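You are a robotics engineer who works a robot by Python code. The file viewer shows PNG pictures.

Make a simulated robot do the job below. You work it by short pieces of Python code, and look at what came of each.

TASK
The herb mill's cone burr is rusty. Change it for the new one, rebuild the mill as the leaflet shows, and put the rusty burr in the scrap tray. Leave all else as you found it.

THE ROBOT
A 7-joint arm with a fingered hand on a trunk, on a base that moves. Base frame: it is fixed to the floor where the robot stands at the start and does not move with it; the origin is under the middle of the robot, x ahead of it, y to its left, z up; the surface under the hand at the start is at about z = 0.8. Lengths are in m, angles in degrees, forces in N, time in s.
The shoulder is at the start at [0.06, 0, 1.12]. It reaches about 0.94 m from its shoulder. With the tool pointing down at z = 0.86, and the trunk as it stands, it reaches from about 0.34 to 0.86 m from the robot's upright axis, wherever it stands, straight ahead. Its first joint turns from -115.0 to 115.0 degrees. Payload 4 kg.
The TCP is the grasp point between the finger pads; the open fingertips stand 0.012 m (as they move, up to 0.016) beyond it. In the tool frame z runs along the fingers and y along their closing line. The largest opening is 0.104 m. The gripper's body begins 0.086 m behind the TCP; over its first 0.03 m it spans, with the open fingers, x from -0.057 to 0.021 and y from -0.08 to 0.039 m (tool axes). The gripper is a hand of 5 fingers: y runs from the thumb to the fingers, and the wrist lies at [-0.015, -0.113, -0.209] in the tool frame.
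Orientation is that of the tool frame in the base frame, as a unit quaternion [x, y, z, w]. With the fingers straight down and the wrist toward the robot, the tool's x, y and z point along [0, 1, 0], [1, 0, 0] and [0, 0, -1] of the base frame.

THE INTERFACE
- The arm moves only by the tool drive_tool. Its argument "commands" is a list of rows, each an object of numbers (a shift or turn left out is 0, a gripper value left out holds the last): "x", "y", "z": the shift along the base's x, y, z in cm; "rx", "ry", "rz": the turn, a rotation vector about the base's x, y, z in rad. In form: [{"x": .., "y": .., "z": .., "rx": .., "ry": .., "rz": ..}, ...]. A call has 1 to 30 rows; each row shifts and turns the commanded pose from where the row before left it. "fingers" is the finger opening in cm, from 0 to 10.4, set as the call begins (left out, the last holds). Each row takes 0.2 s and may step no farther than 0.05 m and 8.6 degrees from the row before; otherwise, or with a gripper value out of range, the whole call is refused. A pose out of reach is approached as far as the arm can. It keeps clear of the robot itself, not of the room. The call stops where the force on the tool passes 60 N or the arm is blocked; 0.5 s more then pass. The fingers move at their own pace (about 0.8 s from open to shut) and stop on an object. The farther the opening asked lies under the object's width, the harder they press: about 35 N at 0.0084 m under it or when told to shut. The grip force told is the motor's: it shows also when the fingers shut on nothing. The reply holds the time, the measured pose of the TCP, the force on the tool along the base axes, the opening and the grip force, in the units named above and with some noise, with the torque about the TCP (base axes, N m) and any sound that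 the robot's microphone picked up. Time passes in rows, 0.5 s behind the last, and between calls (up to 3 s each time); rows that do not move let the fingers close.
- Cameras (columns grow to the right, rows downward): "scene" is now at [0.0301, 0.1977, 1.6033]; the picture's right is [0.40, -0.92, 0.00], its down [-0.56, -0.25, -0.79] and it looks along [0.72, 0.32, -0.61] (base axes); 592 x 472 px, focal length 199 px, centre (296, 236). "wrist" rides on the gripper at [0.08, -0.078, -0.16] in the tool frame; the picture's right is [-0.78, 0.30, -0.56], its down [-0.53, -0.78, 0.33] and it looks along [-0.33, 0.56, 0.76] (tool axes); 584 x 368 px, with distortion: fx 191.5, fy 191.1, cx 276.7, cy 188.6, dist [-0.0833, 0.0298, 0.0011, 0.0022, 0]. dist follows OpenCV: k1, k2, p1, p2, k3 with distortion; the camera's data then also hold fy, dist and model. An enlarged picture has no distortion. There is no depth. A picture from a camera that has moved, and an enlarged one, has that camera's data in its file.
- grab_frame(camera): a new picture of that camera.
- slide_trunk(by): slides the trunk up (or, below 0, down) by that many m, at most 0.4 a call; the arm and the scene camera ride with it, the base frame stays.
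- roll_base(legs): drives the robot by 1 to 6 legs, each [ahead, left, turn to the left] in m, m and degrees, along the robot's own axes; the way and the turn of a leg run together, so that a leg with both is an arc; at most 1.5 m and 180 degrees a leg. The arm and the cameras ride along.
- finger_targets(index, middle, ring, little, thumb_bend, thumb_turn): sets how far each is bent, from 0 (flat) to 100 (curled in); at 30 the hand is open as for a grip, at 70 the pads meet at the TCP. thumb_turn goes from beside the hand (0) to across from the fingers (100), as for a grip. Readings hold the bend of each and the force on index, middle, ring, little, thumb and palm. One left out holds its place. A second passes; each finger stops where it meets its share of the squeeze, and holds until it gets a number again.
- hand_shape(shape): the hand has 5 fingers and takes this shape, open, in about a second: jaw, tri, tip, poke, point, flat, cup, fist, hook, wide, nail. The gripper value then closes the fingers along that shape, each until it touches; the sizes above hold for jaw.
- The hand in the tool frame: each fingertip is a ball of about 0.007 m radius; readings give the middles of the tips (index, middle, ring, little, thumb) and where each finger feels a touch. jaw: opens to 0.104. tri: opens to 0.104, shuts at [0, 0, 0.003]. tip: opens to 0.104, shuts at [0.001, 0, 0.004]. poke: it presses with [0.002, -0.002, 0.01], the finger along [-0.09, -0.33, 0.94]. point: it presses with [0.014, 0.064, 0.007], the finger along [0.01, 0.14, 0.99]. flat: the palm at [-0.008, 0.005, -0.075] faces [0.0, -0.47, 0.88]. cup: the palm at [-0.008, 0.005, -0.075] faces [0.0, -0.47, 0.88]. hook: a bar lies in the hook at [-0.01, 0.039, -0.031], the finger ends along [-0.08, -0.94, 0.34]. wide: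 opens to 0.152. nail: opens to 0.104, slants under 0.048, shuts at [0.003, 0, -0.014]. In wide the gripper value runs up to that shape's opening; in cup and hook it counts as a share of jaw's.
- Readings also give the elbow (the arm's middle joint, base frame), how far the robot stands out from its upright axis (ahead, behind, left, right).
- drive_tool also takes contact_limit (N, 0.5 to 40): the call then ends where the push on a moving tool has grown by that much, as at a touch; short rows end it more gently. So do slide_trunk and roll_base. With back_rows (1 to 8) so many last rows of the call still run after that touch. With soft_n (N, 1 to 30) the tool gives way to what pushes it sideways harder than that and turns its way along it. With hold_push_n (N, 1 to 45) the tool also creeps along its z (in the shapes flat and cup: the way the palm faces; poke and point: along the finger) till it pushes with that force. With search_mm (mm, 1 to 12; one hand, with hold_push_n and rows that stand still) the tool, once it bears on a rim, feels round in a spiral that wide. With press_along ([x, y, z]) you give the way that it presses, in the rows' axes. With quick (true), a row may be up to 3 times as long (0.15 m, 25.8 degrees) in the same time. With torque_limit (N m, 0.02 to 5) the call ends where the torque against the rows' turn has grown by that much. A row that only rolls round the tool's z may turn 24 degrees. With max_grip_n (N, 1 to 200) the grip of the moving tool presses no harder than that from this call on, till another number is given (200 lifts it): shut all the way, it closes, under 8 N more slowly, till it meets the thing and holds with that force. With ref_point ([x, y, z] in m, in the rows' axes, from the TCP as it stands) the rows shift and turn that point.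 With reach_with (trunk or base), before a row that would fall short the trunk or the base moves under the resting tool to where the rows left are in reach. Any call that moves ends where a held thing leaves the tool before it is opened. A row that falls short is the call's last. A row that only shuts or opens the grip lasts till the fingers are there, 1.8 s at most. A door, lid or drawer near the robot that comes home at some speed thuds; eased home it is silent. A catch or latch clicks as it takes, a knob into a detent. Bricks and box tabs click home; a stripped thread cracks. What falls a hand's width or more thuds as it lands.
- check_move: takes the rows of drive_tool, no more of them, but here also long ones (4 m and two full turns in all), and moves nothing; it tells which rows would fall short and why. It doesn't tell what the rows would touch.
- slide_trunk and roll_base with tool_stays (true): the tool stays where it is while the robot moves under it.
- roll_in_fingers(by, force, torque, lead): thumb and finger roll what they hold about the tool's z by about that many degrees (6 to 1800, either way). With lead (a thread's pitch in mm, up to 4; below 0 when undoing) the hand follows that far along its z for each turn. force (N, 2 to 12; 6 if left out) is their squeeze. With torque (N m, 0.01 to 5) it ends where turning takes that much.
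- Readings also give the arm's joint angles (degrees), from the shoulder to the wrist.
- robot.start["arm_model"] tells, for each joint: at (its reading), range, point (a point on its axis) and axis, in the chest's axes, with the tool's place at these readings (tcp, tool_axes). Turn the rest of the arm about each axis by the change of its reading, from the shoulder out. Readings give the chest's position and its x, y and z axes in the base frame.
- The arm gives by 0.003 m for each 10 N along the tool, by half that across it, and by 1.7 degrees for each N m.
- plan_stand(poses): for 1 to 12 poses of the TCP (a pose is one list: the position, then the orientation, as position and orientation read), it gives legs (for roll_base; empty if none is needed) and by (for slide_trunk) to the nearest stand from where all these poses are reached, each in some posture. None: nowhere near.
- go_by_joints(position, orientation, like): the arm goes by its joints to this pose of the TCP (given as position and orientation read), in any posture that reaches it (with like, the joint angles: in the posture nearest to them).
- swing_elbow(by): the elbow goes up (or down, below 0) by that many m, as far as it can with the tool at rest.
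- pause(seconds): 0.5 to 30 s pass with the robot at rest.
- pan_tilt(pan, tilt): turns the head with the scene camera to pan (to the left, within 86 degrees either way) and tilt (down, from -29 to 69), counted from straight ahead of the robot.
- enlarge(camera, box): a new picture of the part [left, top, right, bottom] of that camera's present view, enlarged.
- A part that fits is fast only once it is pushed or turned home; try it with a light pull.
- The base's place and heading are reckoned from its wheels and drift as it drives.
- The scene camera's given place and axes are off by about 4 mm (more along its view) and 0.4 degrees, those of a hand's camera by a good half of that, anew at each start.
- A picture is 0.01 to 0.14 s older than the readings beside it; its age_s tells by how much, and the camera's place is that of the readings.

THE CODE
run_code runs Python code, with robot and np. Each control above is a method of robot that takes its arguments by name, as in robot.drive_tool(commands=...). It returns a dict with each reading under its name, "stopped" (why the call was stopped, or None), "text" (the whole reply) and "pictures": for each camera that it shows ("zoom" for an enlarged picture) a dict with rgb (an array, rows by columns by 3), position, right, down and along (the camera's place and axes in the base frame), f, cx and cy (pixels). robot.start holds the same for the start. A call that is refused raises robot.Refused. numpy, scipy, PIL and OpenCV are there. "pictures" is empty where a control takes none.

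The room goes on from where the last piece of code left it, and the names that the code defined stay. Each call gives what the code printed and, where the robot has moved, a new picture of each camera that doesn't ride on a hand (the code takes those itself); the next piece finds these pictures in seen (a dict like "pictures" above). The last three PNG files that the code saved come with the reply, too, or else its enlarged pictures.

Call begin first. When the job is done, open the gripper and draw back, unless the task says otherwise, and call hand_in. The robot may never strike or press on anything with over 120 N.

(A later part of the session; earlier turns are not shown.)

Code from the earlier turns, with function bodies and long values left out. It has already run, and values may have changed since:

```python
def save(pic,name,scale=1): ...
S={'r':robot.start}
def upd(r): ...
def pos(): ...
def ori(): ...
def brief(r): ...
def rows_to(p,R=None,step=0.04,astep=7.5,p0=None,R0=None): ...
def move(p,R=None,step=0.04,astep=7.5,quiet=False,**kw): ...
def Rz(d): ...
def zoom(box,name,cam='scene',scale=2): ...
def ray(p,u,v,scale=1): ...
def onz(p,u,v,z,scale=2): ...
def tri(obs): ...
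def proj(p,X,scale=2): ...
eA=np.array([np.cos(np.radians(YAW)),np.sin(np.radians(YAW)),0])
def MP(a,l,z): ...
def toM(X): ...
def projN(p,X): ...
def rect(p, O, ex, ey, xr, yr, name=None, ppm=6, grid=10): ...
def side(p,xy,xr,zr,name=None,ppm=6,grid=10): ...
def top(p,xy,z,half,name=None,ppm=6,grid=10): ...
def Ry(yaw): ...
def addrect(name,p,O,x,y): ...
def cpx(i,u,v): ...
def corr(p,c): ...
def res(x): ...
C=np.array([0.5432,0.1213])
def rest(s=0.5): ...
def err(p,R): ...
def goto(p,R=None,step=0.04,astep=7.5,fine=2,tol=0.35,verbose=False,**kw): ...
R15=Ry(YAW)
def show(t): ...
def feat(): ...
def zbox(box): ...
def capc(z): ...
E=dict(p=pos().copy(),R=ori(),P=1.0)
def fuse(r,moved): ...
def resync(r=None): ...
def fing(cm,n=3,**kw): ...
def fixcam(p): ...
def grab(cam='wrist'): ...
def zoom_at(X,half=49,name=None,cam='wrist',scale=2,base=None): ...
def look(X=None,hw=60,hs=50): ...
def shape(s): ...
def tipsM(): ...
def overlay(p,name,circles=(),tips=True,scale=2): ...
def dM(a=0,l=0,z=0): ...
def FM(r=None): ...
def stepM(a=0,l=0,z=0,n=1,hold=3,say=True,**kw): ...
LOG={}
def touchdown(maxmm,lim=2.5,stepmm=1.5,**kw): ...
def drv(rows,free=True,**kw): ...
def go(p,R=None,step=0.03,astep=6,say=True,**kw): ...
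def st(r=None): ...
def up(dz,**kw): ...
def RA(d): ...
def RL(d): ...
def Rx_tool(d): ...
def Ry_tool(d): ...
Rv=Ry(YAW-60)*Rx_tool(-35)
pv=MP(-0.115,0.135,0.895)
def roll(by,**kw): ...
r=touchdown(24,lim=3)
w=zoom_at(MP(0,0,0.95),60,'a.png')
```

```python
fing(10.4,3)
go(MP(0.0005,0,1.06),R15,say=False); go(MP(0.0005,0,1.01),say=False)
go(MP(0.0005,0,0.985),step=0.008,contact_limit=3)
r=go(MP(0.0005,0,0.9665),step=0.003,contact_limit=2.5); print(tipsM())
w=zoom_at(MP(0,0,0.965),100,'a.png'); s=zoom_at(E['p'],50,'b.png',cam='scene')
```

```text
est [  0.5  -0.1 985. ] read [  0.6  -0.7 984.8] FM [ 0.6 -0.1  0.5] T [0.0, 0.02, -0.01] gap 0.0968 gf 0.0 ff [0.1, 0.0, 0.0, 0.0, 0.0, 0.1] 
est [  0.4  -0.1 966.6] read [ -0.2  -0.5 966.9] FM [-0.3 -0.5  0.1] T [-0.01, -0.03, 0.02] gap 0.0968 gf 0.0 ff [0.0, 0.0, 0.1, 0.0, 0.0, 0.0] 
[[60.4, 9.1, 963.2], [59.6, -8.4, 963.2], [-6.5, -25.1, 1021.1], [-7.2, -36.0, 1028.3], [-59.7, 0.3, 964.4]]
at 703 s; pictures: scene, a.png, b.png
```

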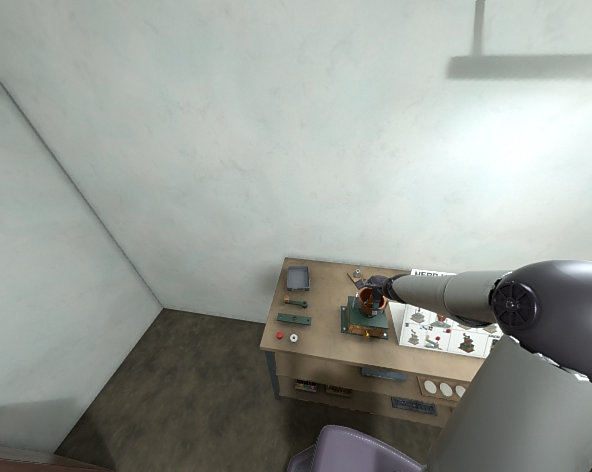

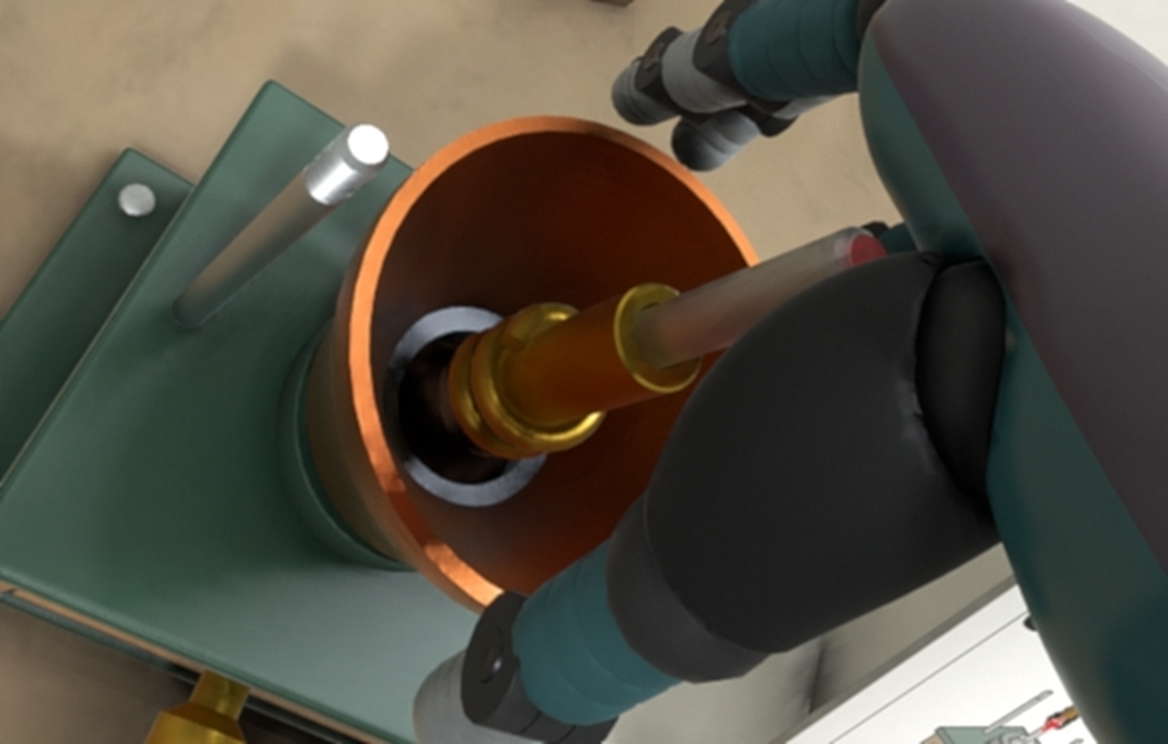

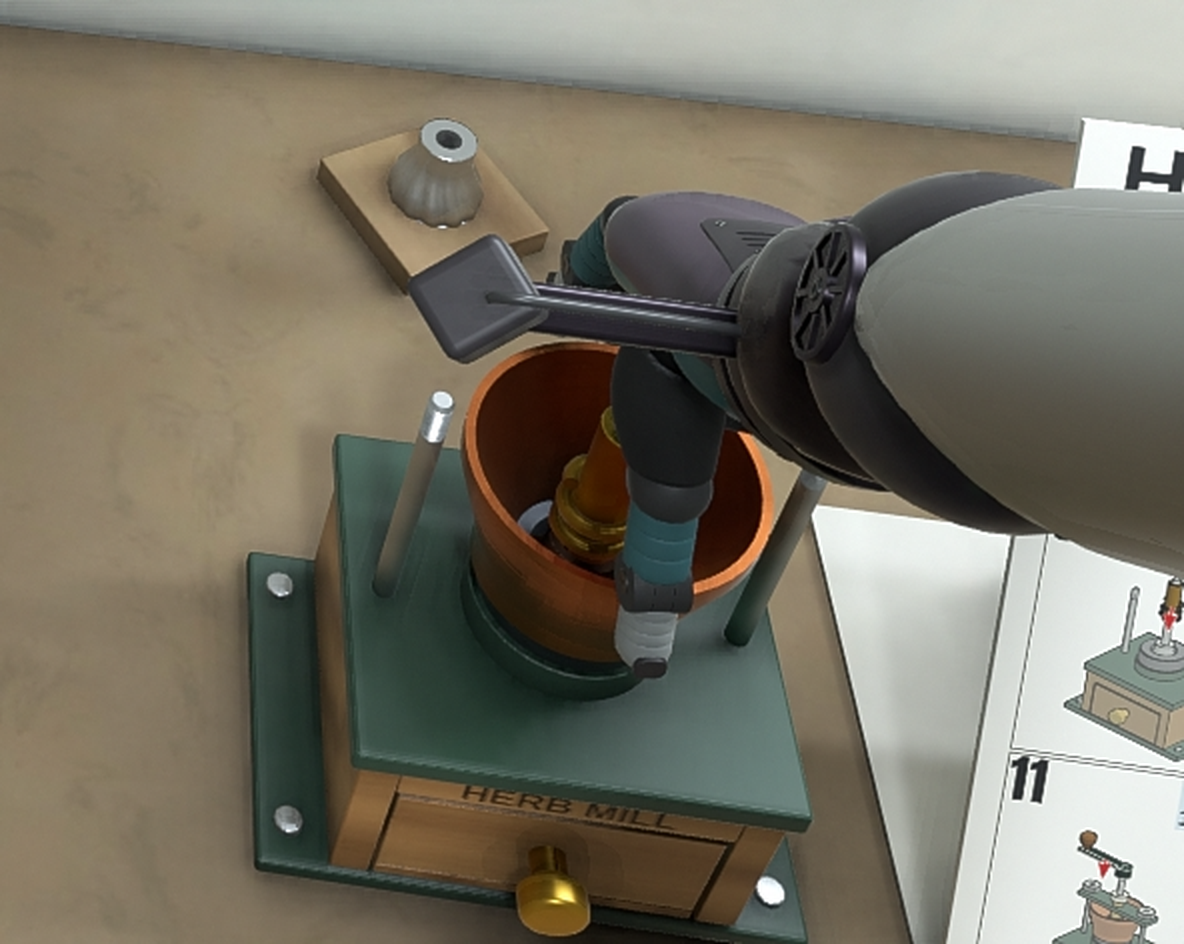

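```python
r=fing(0,6,max_grip_n=12); st(); print(r['fingertips'],r.get('touch'))
w0=zoom_at(MP(0,0,0.965),100,'c.png')
ok=True
for dz in [1,2,3,4,5,8]:
    r=stepM(z=dz,n=2)
    if FM()[2]<-5: ok=False; break
print(r['fingertips'],r.get('touch'))
w=zoom_at(E['p'],100,'a.png'); s=zoom_at(E['p'],50,'b.png',cam='scene')
```

```text
est [  0.4  -0.1 966.6] read [ -0.2  -0.4 966.5] FM [ 0.1 -0.1  0. ] T [-0.02, 0.0, -0.02] gap 0.082 gf 12.7 ff [7.7, 5.0, 0.0, 0.0, 12.0, 0.0] 
[[0.0093, 0.0502, 0.0035], [-0.0076, 0.0507, 0.0035], [-0.0247, -0.0075, -0.0632], [-0.0357, -0.0074, -0.0682], [0.0006, -0.0488, 0.0034]] [[0.0083, 0.0453, 0.0042], [-0.0067, 0.0456, 0.0037], None, None, [-0.0011, -0.0435, 0.0012]]
est [  0.4  -0.1 967.6] read [ -0.2  -0.4 966.6] FM [ 0.1 -0.2  0.3] T [-0.07, 0.01, 0.0] gap 0.0822 ff [7.1, 4.8, 0.0, 0.1, 11.5, 0.1]  []
est [  0.4  -0.1 969.6] read [ -0.2  -1.9 969.1] FM [-0.2  0.2 -0.6] T [0.02, -0.01, 0.0] gap 0.0822 ff [7.2, 4.7, 0.0, 0.1, 11.4, 0.0]  []
est [  0.4  -0.1 972.6] read [  0.9  -1.1 973.2] FM [-0.2  0.3 -1.6] T [-0.01, 0.03, -0.03] gap 0.0822 ff [7.2, 4.6, 0.1, 0.1, 11.4, 0.0]  []
est [  0.4  -0.1 976.6] read [ -1.5   0.2 976.4] FM [ 0.1  0.  -1.2] T [-0.02, 0.02, 0.02] gap 0.0822 ff [7.3, 4.8, 0.0, 0.0, 11.4, 0.0]  []
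est [  0.4  -0.1 981.6] read [ -0.1  -0.3 982.7] FM [-0.2  0.2 -1.5] T [-0.02, -0.03, 0.01] gap 0.0822 ff [7.1, 4.9, 0.1, 0.1, 11.5, 0.1]  []
est [  0.4  -0.1 989.6] read [  0.4  -0.6 989.6] FM [ 0.4  0.  -1.2] T [-0.01, -0.02, -0.01] gap 0.0823 ff [7.1, 4.9, 0.0, 0.0, 11.5, 0.0]  []
[[0.0086, 0.0492, 0.0038], [-0.0084, 0.0495, 0.0033], [-0.0246, -0.0041, -0.0655], [-0.0368, -0.0056, -0.071], [0.0004, -0.0489, 0.0035]] [[0.0081, 0.045, 0.0037], [-0.0074, 0.0449, 0.0034], None, None, [-0.001, -0.0449, 0.002]]
at 713 s; pictures: scene, c.png, a.png, b.png
```

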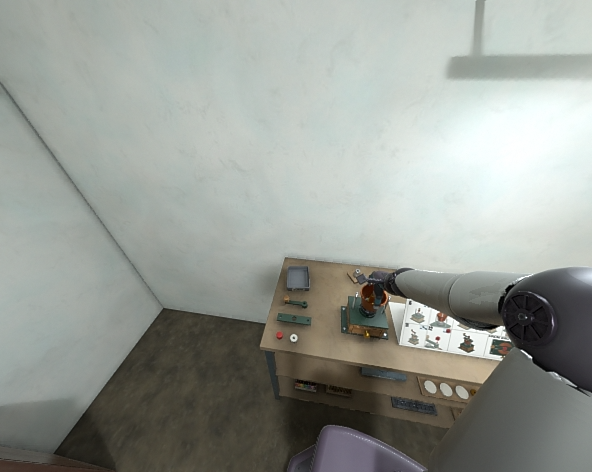

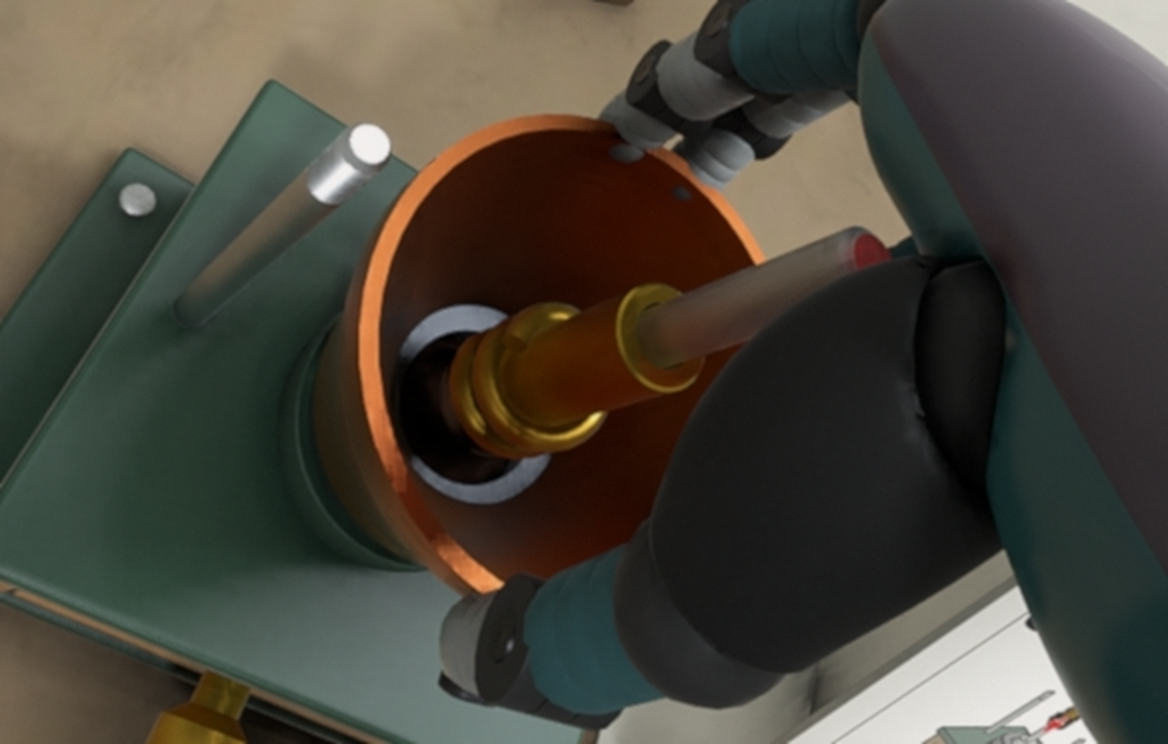

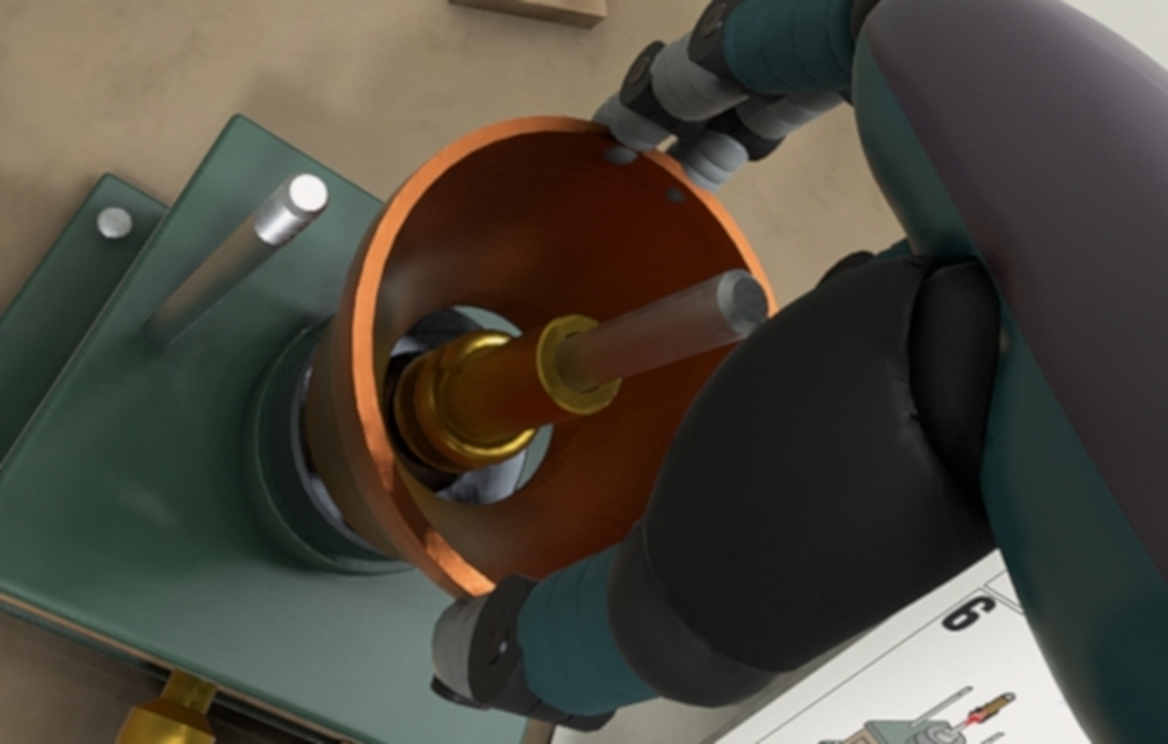

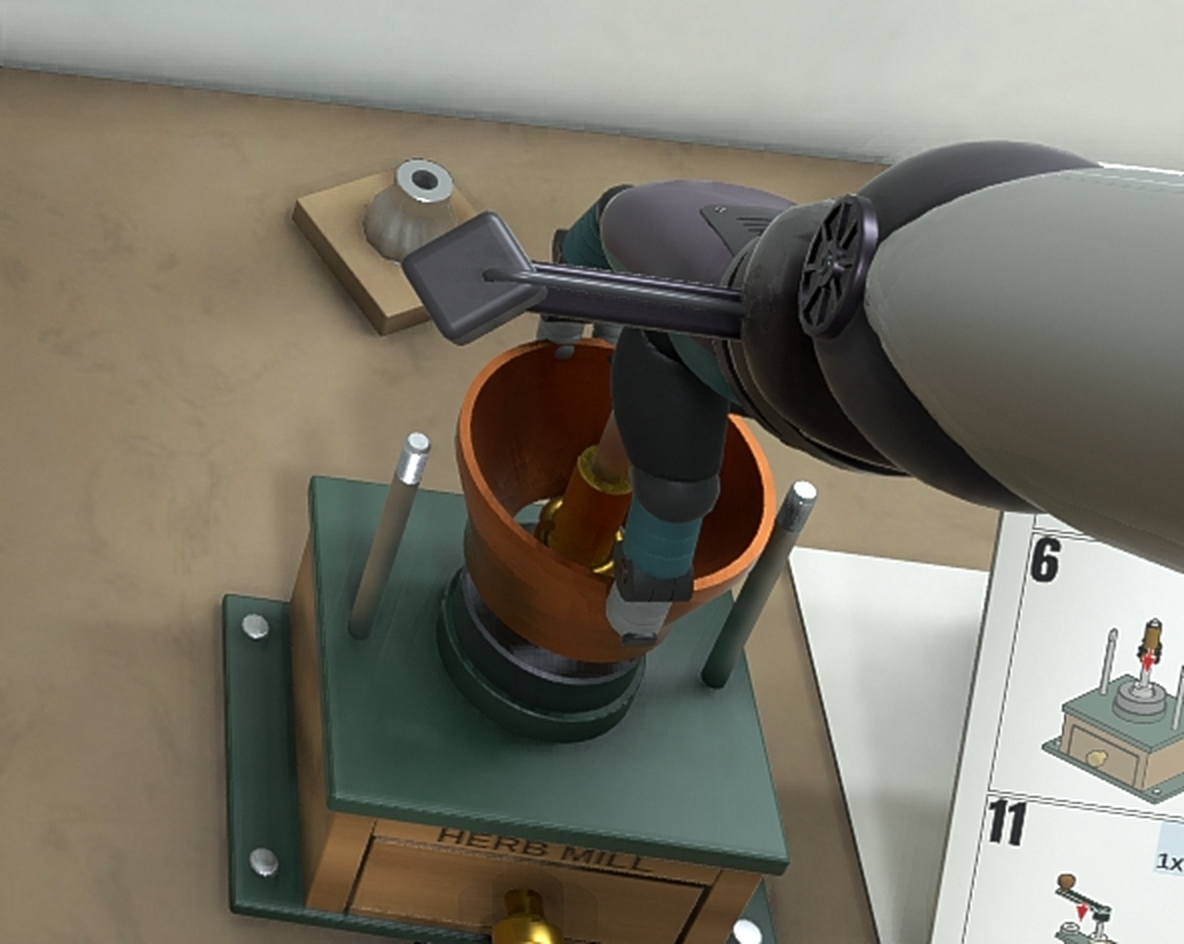

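```python
LOG['hopper_take']=dict(z=0.9666,pic=w)
r=go(MP(0.0005,0,1.12),step=0.005,contact_limit=4)
if not r['stopped']:
    go(MP(0.165,0.15,1.12),step=0.015)
    go(MP(0.165,0.15,0.90),step=0.02,say=False); go(MP(0.165,0.15,0.872),step=0.008)
    r=touchdown(24,lim=3); rest(); st()
    LOG['hopper_park']=E['p'].copy()
    w=zoom_at(E['p'],100,'a.png'); s=zoom_at(E['p'],50,'b.png',cam='scene')
```

```text
est [   0.3   -0.1 1119.8] read [  -0.2   -0.5 1119.2] FM [ 0.  -0.2 -0.6] T [0.0, -0.02, -0.02] gap 0.0822 gf 11.8 ff [7.0, 4.8, 0.1, 0.0, 11.3, 0.0] 
est [ 165.4  149.4 1119.9] read [ 166.5  147.8 1119.6] FM [ 0.   0.2 -1. ] T [0.02, -0.02, 0.0] gap 0.0822 gf 12.0 ff [6.8, 4.9, 0.0, 0.0, 11.2, 0.1] 
est [164.8 149.8 871.8] read [164.  149.3 871.1] FM [-0.3  0.5 -1.2] T [0.05, 0.0, 0.0] gap 0.0843 gf 11.9 ff [7.4, 5.3, 0.0, 0.0, 11.5, 0.0] 
est [164.8 149.8 857.6] read [164.9 150.6 857.6] FM [ 0.4 -0.1 -0.6] T [-0.01, -0.09, 0.0] gap 0.0839 gf 11.9 ff [7.3, 5.6, 0.0, 0.0, 11.8, 0.1] ['stopped in row 14: the force on the tool changed by as much as was asked; the commanded pose now lies on the r']
est [164.8 149.8 857.6] read [164.7 150.7 857.7] FM [ 0.  -0.2  0. ] T [0.02, -0.06, 0.02] gap 0.0839 gf 11.6 ff [7.3, 5.4, 0.0, 0.0, 11.8, 0.0]
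at 732 s; pictures: scene, a.png, b.png
```

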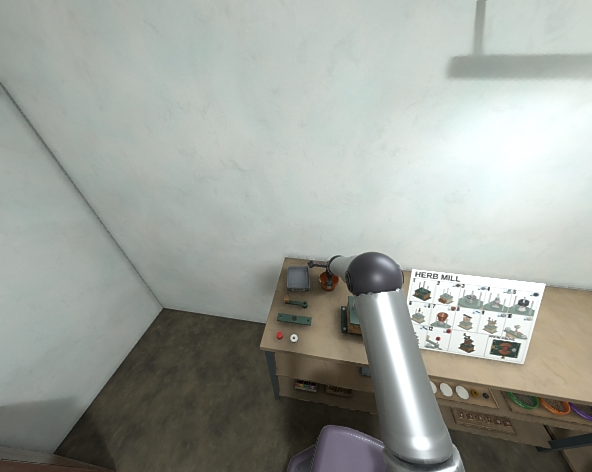

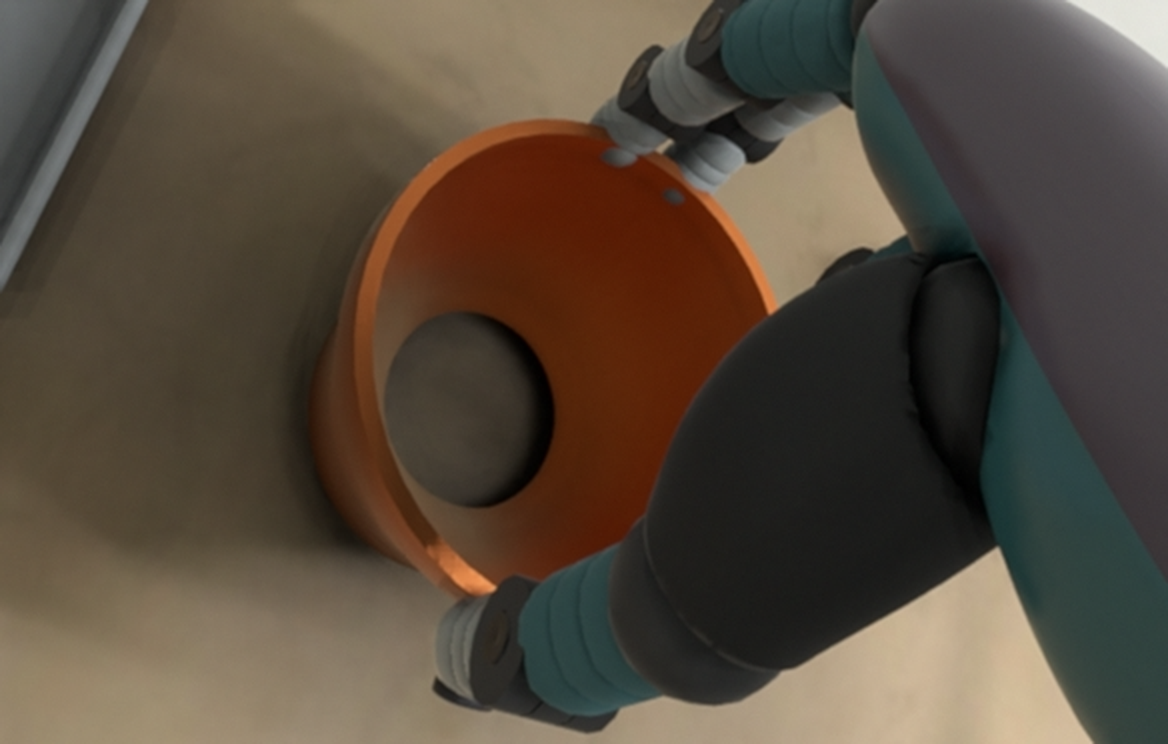

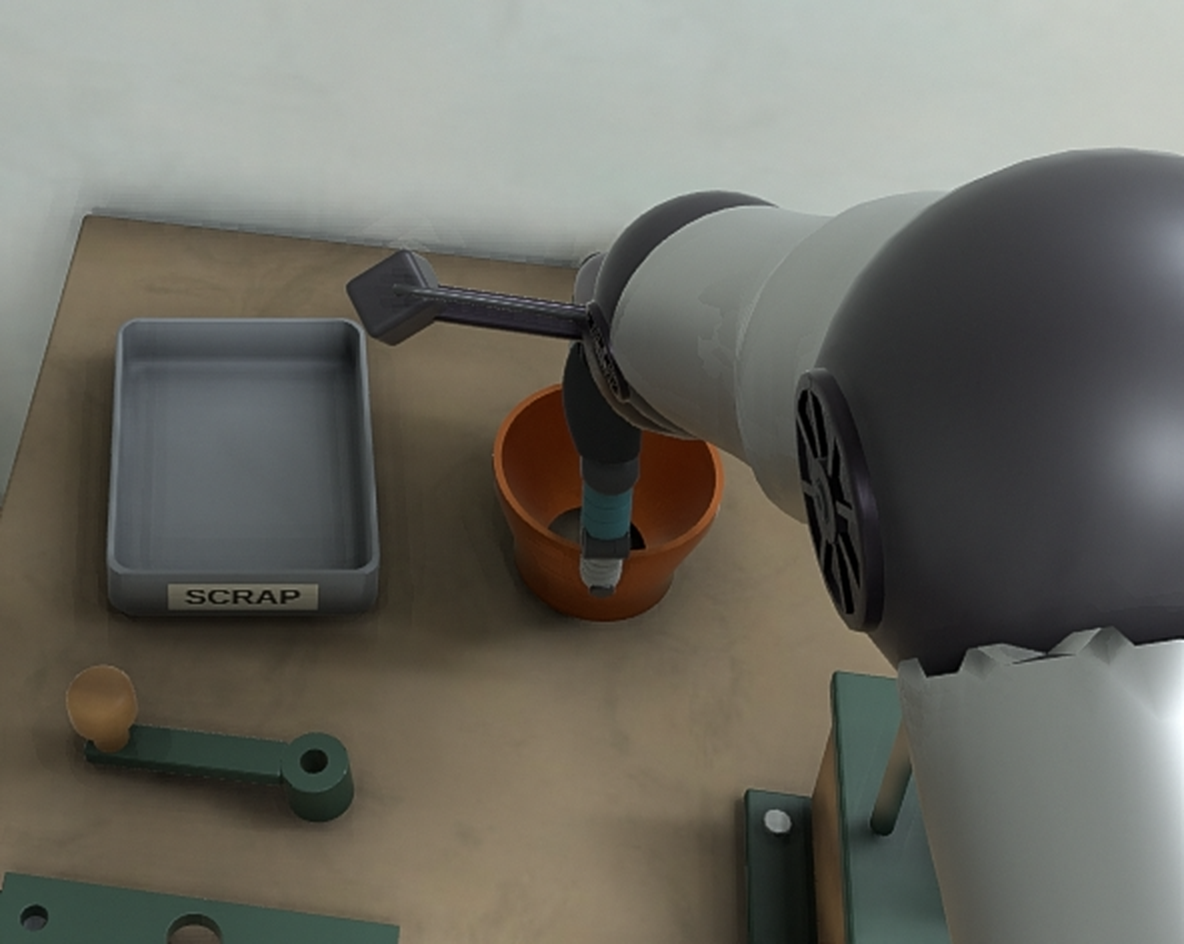

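```python
fing(10.4,4); up(0.02,step=0.005,say=False); up(0.06,step=0.02)
go(MP(0.165,0.15,1.10),say=False)
fing(4,2)
go(MP(0.22,0.0,1.10),say=False)
go(MP(0.22,-0.01,0.99))
NB=MP(0.235,0.005,0.85)
zN1=zoom_at(NB,49,'c.png')
go(MP(0.22,-0.01,1.10),say=False)
go(MP(-0.115,0.135,1.10),Rv); go(pv); rest()
zS2=zoom_at(MP(0,0,0.94),60)
side(zS2,C,(-50,50),(870,1010),'a.png',ppm=8,grid=5)
zN2=zoom_at(NB,49,'b.png')
```

```text
est [165.  150.1 936.6] read [164.9 150.  936.4] FM [-0.1 -0.3  0.4] T [-0.01, 0.01, 0.01] gap 0.0995 gf 0.0 ff [0.0, 0.0, 0.0, 0.0, 0.0, 0.0] 
est [219.8 -10.1 990.2] read [219.  -10.4 990.8] FM [ 0.5 -0.3 -0.1] T [-0.02, -0.01, 0.03] gap 0.0398 gf 0.1 ff [0.0, 0.0, 0.0, 0.1, 0.0, 0.1] 
est [-115.3  134.7 1100.2] read [-115.9  133.9 1100.5] FM [-0.6  0.2  0.1] T [-0.02, 0.01, -0.01] gap 0.0398 gf 0.0 ff [0.0, 0.0, 0.1, 0.0, 0.0, 0.0] 
est [-115.2  134.6  894.9] read [-115.8  133.5  894.6] FM [ 0.3  0.3 -0.8] T [-0.02, 0.02, 0.0] gap 0.0398 gf 0.0 ff [0.0, 0.0, 0.1, 0.1, 0.0, 0.0]
at 753 s; pictures: scene, c.png, a.png, b.png
```

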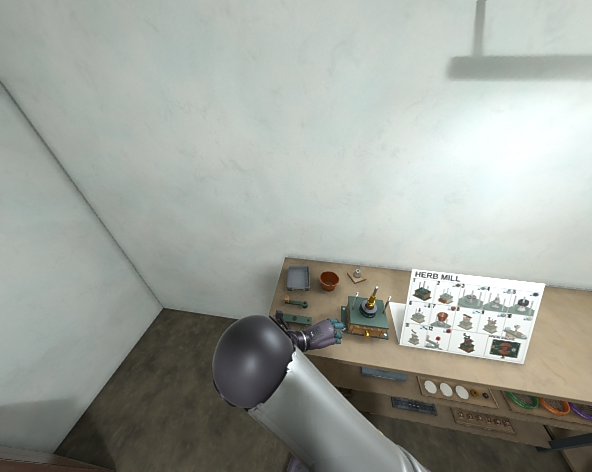

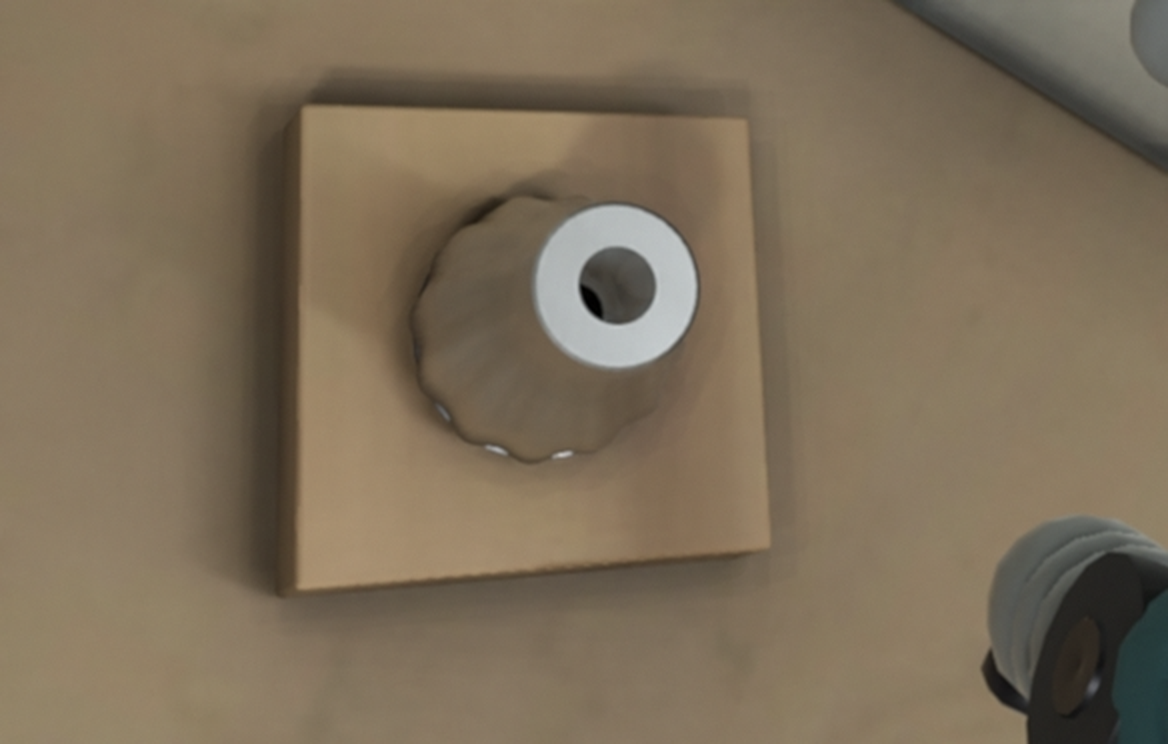

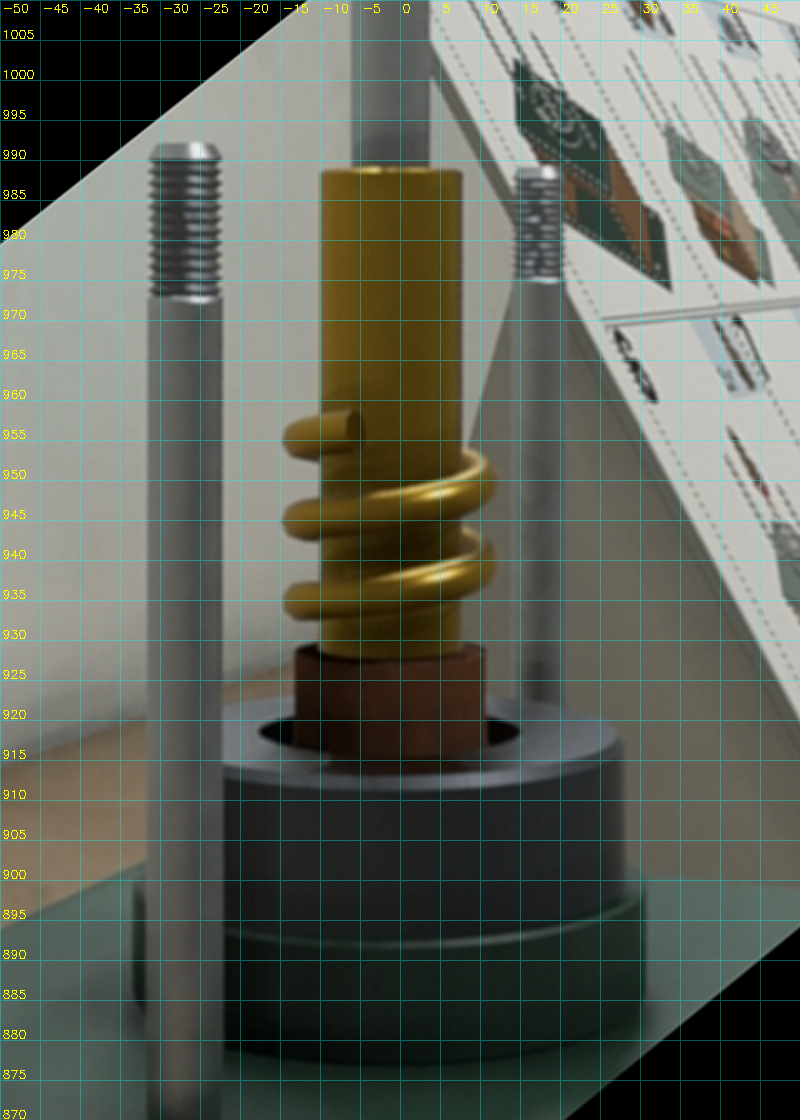

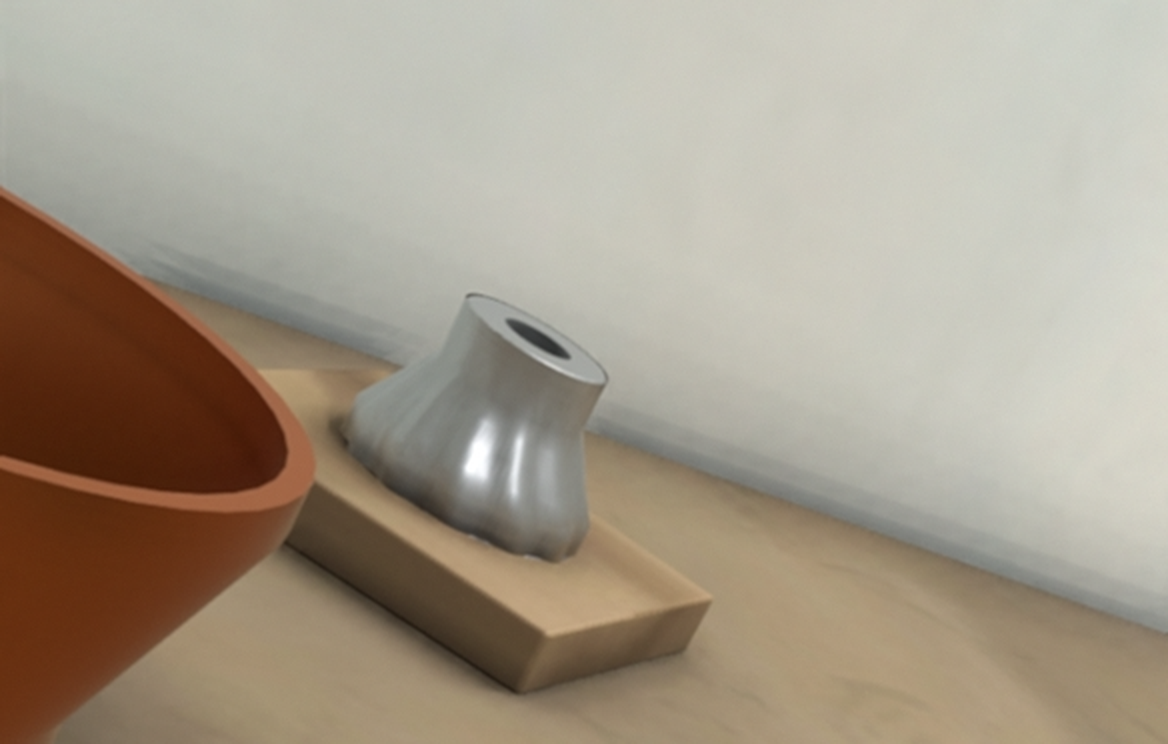

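```python
X,e=tri([(zN1,617,286,2),(zN2,538,338,2)]); print(toM(X)*1000,e); NBtop=X
Xp,e=tri([(zN1,298,588,2),(zN2,548,635,2)]); print('pad corner',toM(Xp)*1000,e)
side(zN2,NBtop,(-35,35),(795,865),'a.png',ppm=12,grid=5)
print(S['r']['joint angles'],S['r']['elbow'])
go(MP(-0.115,0.135,1.10),say=False); go(MP(0,0,1.10),R15)
print(S['r']['joint angles'],S['r']['elbow'])
```

```text
[245.3243   8.0953 849.6535] [0.0003, 0.0003]
pad corner [198.1647  21.0789 815.1522] [0.0002, 0.0002]
[-82.3, 54.8, -21.2, 109.0, -53.7, 66.3, 155.0] [0.0977, 0.2836, 1.3218]
est [  -0.2    0.4 1100. ] read [  -0.6    1.5 1100.1] FM [ 0.1  0.1 -0.4] T [-0.01, 0.02, -0.01] gap 0.0398 gf 0.0 ff [0.0, 0.1, 0.1, 0.0, 0.0, 0.0] 
[-24.4, 10.3, -15.4, 105.9, 13.5, 27.4, -14.6] [0.1181, 0.0257, 1.4666]
at 758 s; pictures: scene, a.png
```

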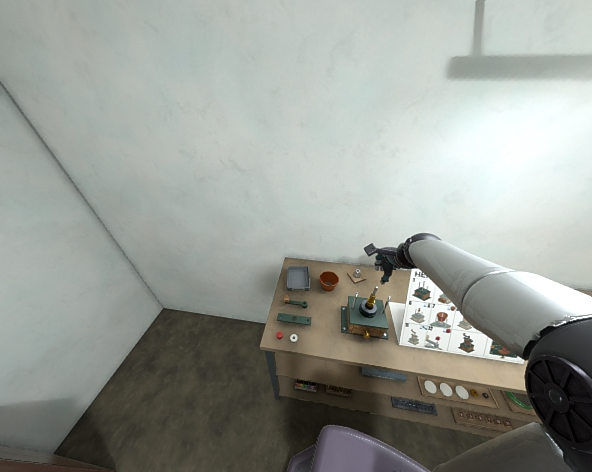

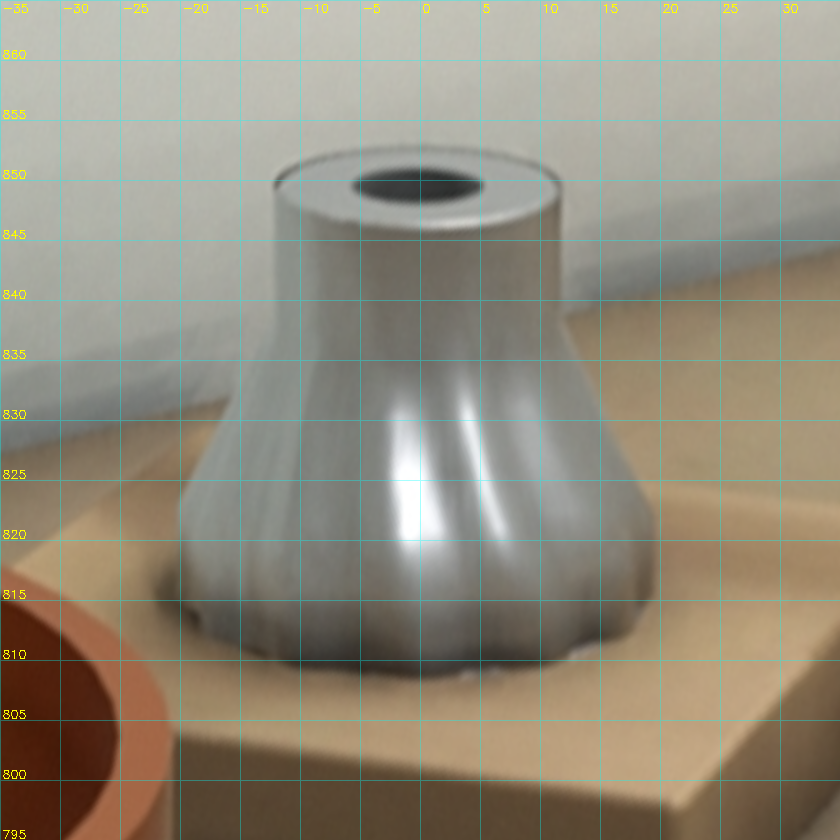

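```python
fing(3.6,2)
go(MP(0.001,0,1.05),R15,say=False)
go(MP(0.001,0,1.01),step=0.008,contact_limit=3,say=False)
r=go(MP(0.001,0,0.983),step=0.004,contact_limit=3)
r=fing(0,6,max_grip_n=10); st(); print(r['fingertips'],r.get('touch'))
w0=zoom_at(MP(0,0,0.97),70,'c.png')
for dz in [1,2,4,8]:
    r=stepM(z=dz,n=2)
    if FM()[2]<-5: break
w=zoom_at(E['p']-[0,0,0.015],70,'a.png'); s=zoom_at(E['p'],50,'b.png',cam='scene')
```

```text
est [  1.   -0.2 983.2] read [  0.9  -1.2 984. ] FM [ 0.   0.  -0.4] T [-0.01, 0.0, 0.0] gap 0.0354 gf 0.0 ff [0.0, 0.0, 0.1, 0.0, 0.1, 0.0] 
est [  1.   -0.2 983.2] read [  1.1  -1.1 983.6] FM [-0.5 -0.3  0.4] T [-0.01, 0.0, 0.01] gap 0.0069 gf 9.1 ff [3.6, 4.2, 0.0, 0.0, 9.6, 0.0] 
[[0.009, 0.01, 0.0037], [-0.0098, 0.0089, 0.0045], [-0.0247, -0.0055, -0.065], [-0.0367, -0.0058, -0.0699], [-0.0003, -0.0151, 0.0024]] [[0.0066, 0.0066, 0.005], [-0.0054, 0.0055, 0.0037], None, None, [0.0014, -0.0097, 0.0031]]
est [  1.   -0.2 984.2] read [  1.3  -1.1 983.7] FM [-1.  -0.8 -0.4] T [0.01, 0.01, -0.01] gap 0.0077 ff [4.7, 5.4, 0.0, 0.0, 10.8, 0.0]  []
est [  1.   -0.2 986.2] read [  1.3  -0.2 986.4] FM [-0.6 -1.  -1.3] T [-0.02, 0.01, 0.02] gap 0.0079 ff [5.0, 5.7, 0.0, 0.0, 10.0, 0.1]  []
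est [  1.   -0.2 990.2] read [  1.3   0.4 991. ] FM [ 0.3 -1.2 -0.9] T [0.0, 0.0, 0.02] gap 0.0079 ff [5.2, 5.6, 0.0, 0.0, 9.5, 0.1]  []
est [  1.   -0.2 998.2] read [  1.4  -0.5 997. ] FM [-0.5 -1.3 -1.4] T [0.01, 0.01, 0.0] gap 0.0079 ff [5.3, 5.6, 0.0, 0.0, 9.5, 0.1]  []
at 772 s; pictures: scene, c.png, a.png, b.png
```

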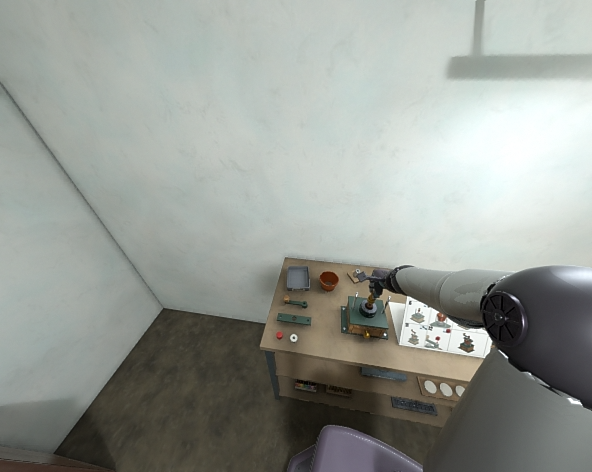

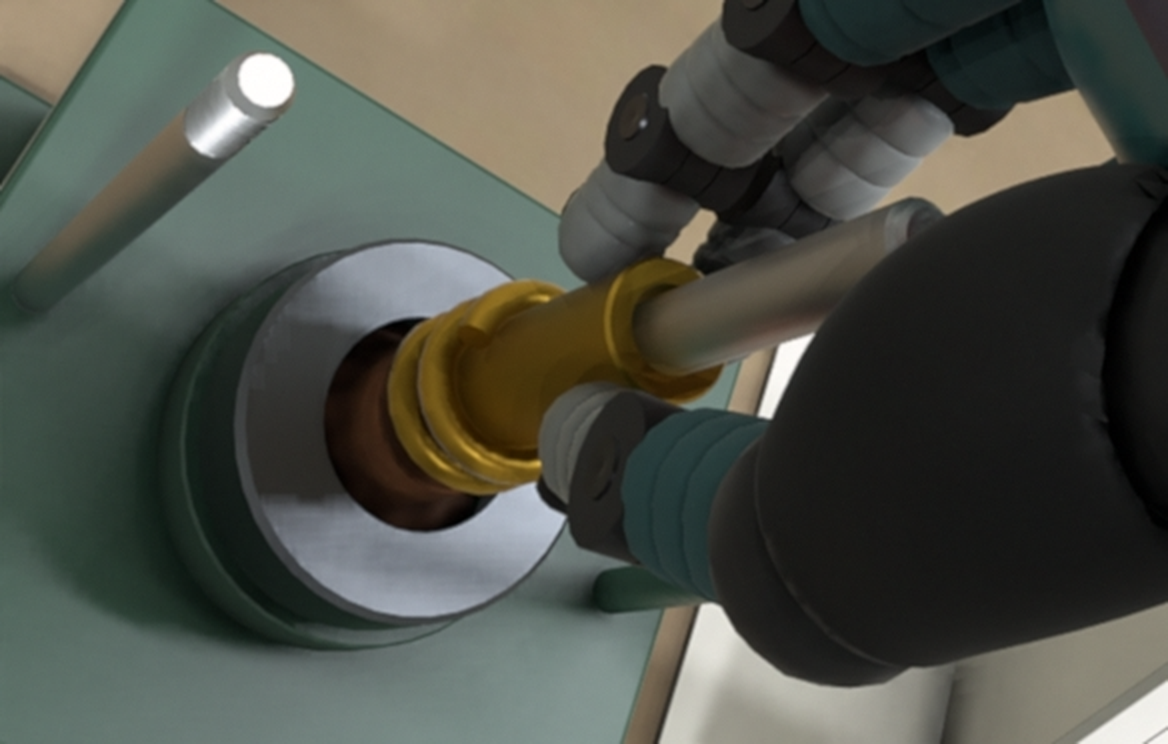

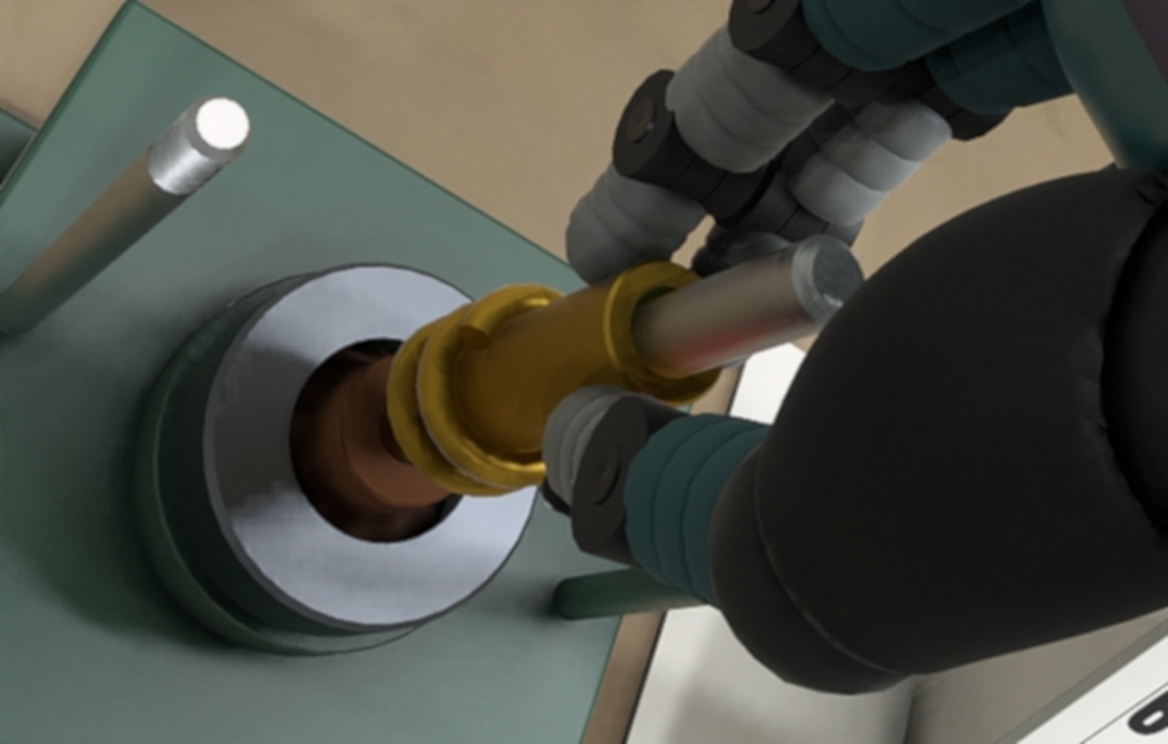

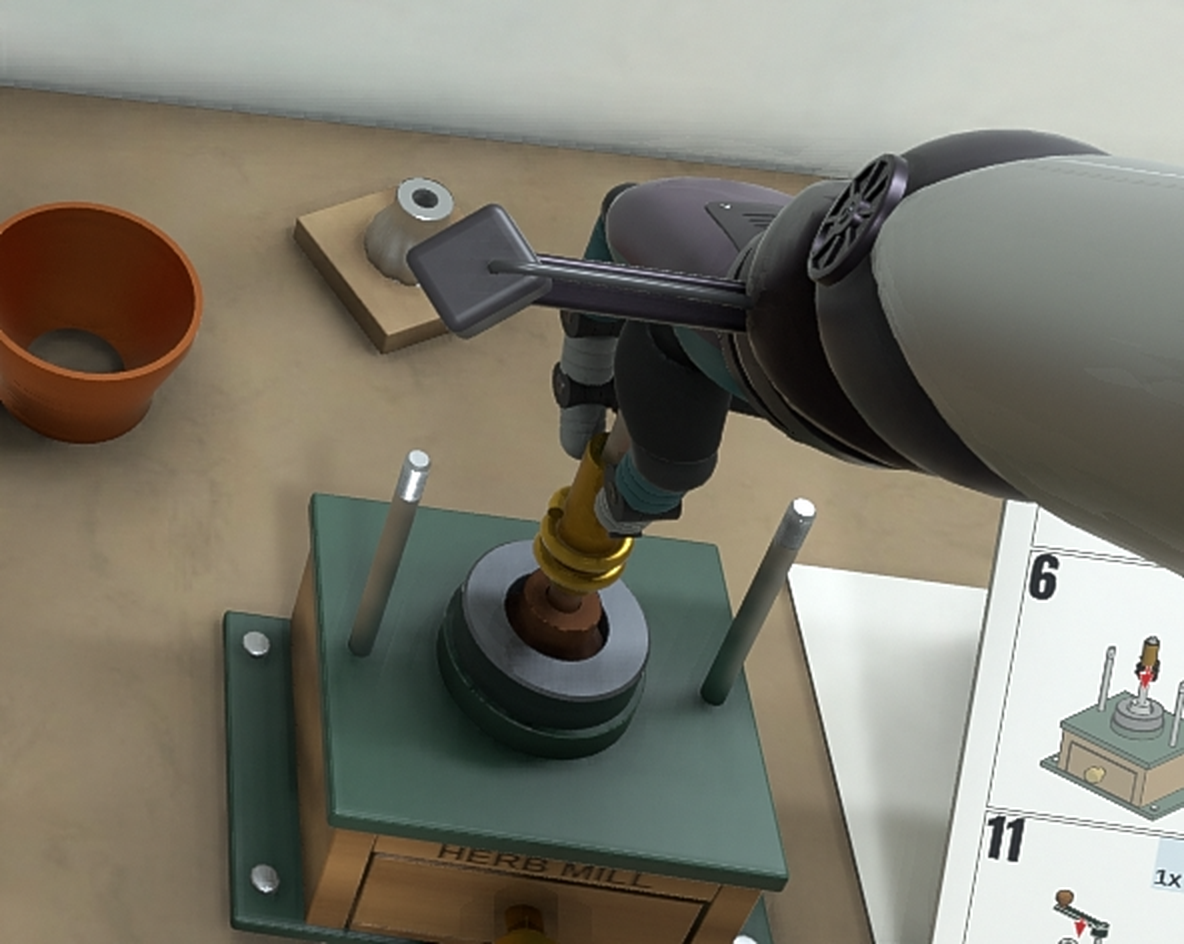

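```python
def slide_to(z,dz=10,gain=0.4,flim=5,base=0):
    while abs(E['p'][2]-z)>1e-4:
        f=FM(); c=np.clip(np.where(abs(f[:2])>0.5,f[:2]*gain,0),-0.7,0.7)
        d=np.clip((z-E['p'][2])*1000,-dz,dz)
        r=stepM(a=c[0],l=c[1],z=d,n=3,hold=4)
        if r['stopped'] or abs(FM()[2]-base)>flim: print('halt'); return False
    return True
ok=slide_to(1.108)
w=zoom_at(E['p']-[0,0,0.035],70); overlay(w,'a.png',[(w['tcp']+[0,0,0.006]-0.001*eA,0.009),(w['tcp']+[0,0,-0.054]-0.001*eA,0.009)],tips=False)
s=zoom_at(E['p']-[0,0,0.03],50,'b.png',cam='scene')
LOG['sleeve_take']=dict(z=0.983,pic=w)
```

```text
est [   0.8   -0.7 1008.2] read [   1.3   -1.  1007.5] FM [-0.5 -0.7 -0.6] T [0.01, -0.03, -0.02] gap 0.0075 ff [5.5, 5.3, 0.0, 0.1, 9.0, 0.0]  []
est [   0.8   -1.  1018.2] read [   0.7   -2.8 1016.9] FM [ 0.2 -0.1 -0.9] T [-0.04, 0.0, 0.01] gap 0.0074 ff [5.7, 5.0, 0.0, 0.0, 8.8, 0.0]  []
est [   0.8   -1.  1028.2] read [   0.1   -2.  1027.2] FM [ 0.  -0.1 -1.3] T [-0.02, 0.02, 0.01] gap 0.0074 ff [5.7, 5.0, 0.0, 0.0, 8.6, 0.2]  []
est [   0.8   -1.  1038.2] read [   1.2   -1.7 1039.9] FM [-0.  -0.  -0.8] T [-0.01, -0.01, -0.03] gap 0.0074 ff [5.8, 4.9, 0.0, 0.1, 8.9, 0.0]  []
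est [   0.8   -1.  1048.2] read [   1.    -1.9 1046.2] FM [-0.  -0.4 -1.2] T [0.02, 0.04, 0.03] gap 0.0073 ff [5.6, 4.9, 0.1, 0.1, 8.9, 0.0]  []
est [   0.8   -1.  1058.2] read [   2.1   -2.5 1057.5] FM [-0.3 -0.3 -1. ] T [-0.01, 0.02, 0.02] gap 0.0073 ff [5.5, 4.3, 0.1, 0.1, 8.6, 0.1]  []
est [   0.8   -1.  1068.2] read [   0.6   -1.7 1067.4] FM [ 0.2 -0.3 -0.8] T [-0.01, -0.04, 0.01] gap 0.0072 ff [5.7, 4.1, 0.0, 0.0, 8.4, 0.0]  []
est [   0.8   -1.  1078.2] read [   0.9   -1.4 1078. ] FM [ 0.  -0.3 -0.8] T [0.01, -0.01, 0.01] gap 0.0074 ff [7.3, 2.9, 0.0, 0.0, 8.5, 0.0]  []
est [   0.8   -1.  1088.2] read [   1.    -1.1 1087.7] FM [-0.1 -0.1 -0.8] T [0.02, -0.01, 0.01] gap 0.0063 ff [7.4, 2.6, 0.0, 0.1, 8.7, 0.0]  []
est [   0.8   -1.  1098.2] read [   1.1   -2.8 1096.6] FM [-0.2  0.2 -0.8] T [0.02, 0.0, -0.02] gap 0.0062 ff [8.9, 4.3, 0.0, 0.0, 9.2, 0.0]  []
est [   0.8   -1.  1108. ] read [   0.9   -2.8 1107.2] FM [ 0.1 -0.1 -0.8] T [-0.02, 0.01, 0.02] gap 0.0063 ff [8.9, 4.6, 0.0, 0.0, 9.0, 0.0]  []
at 788 s; pictures: scene, a.png, b.png
```

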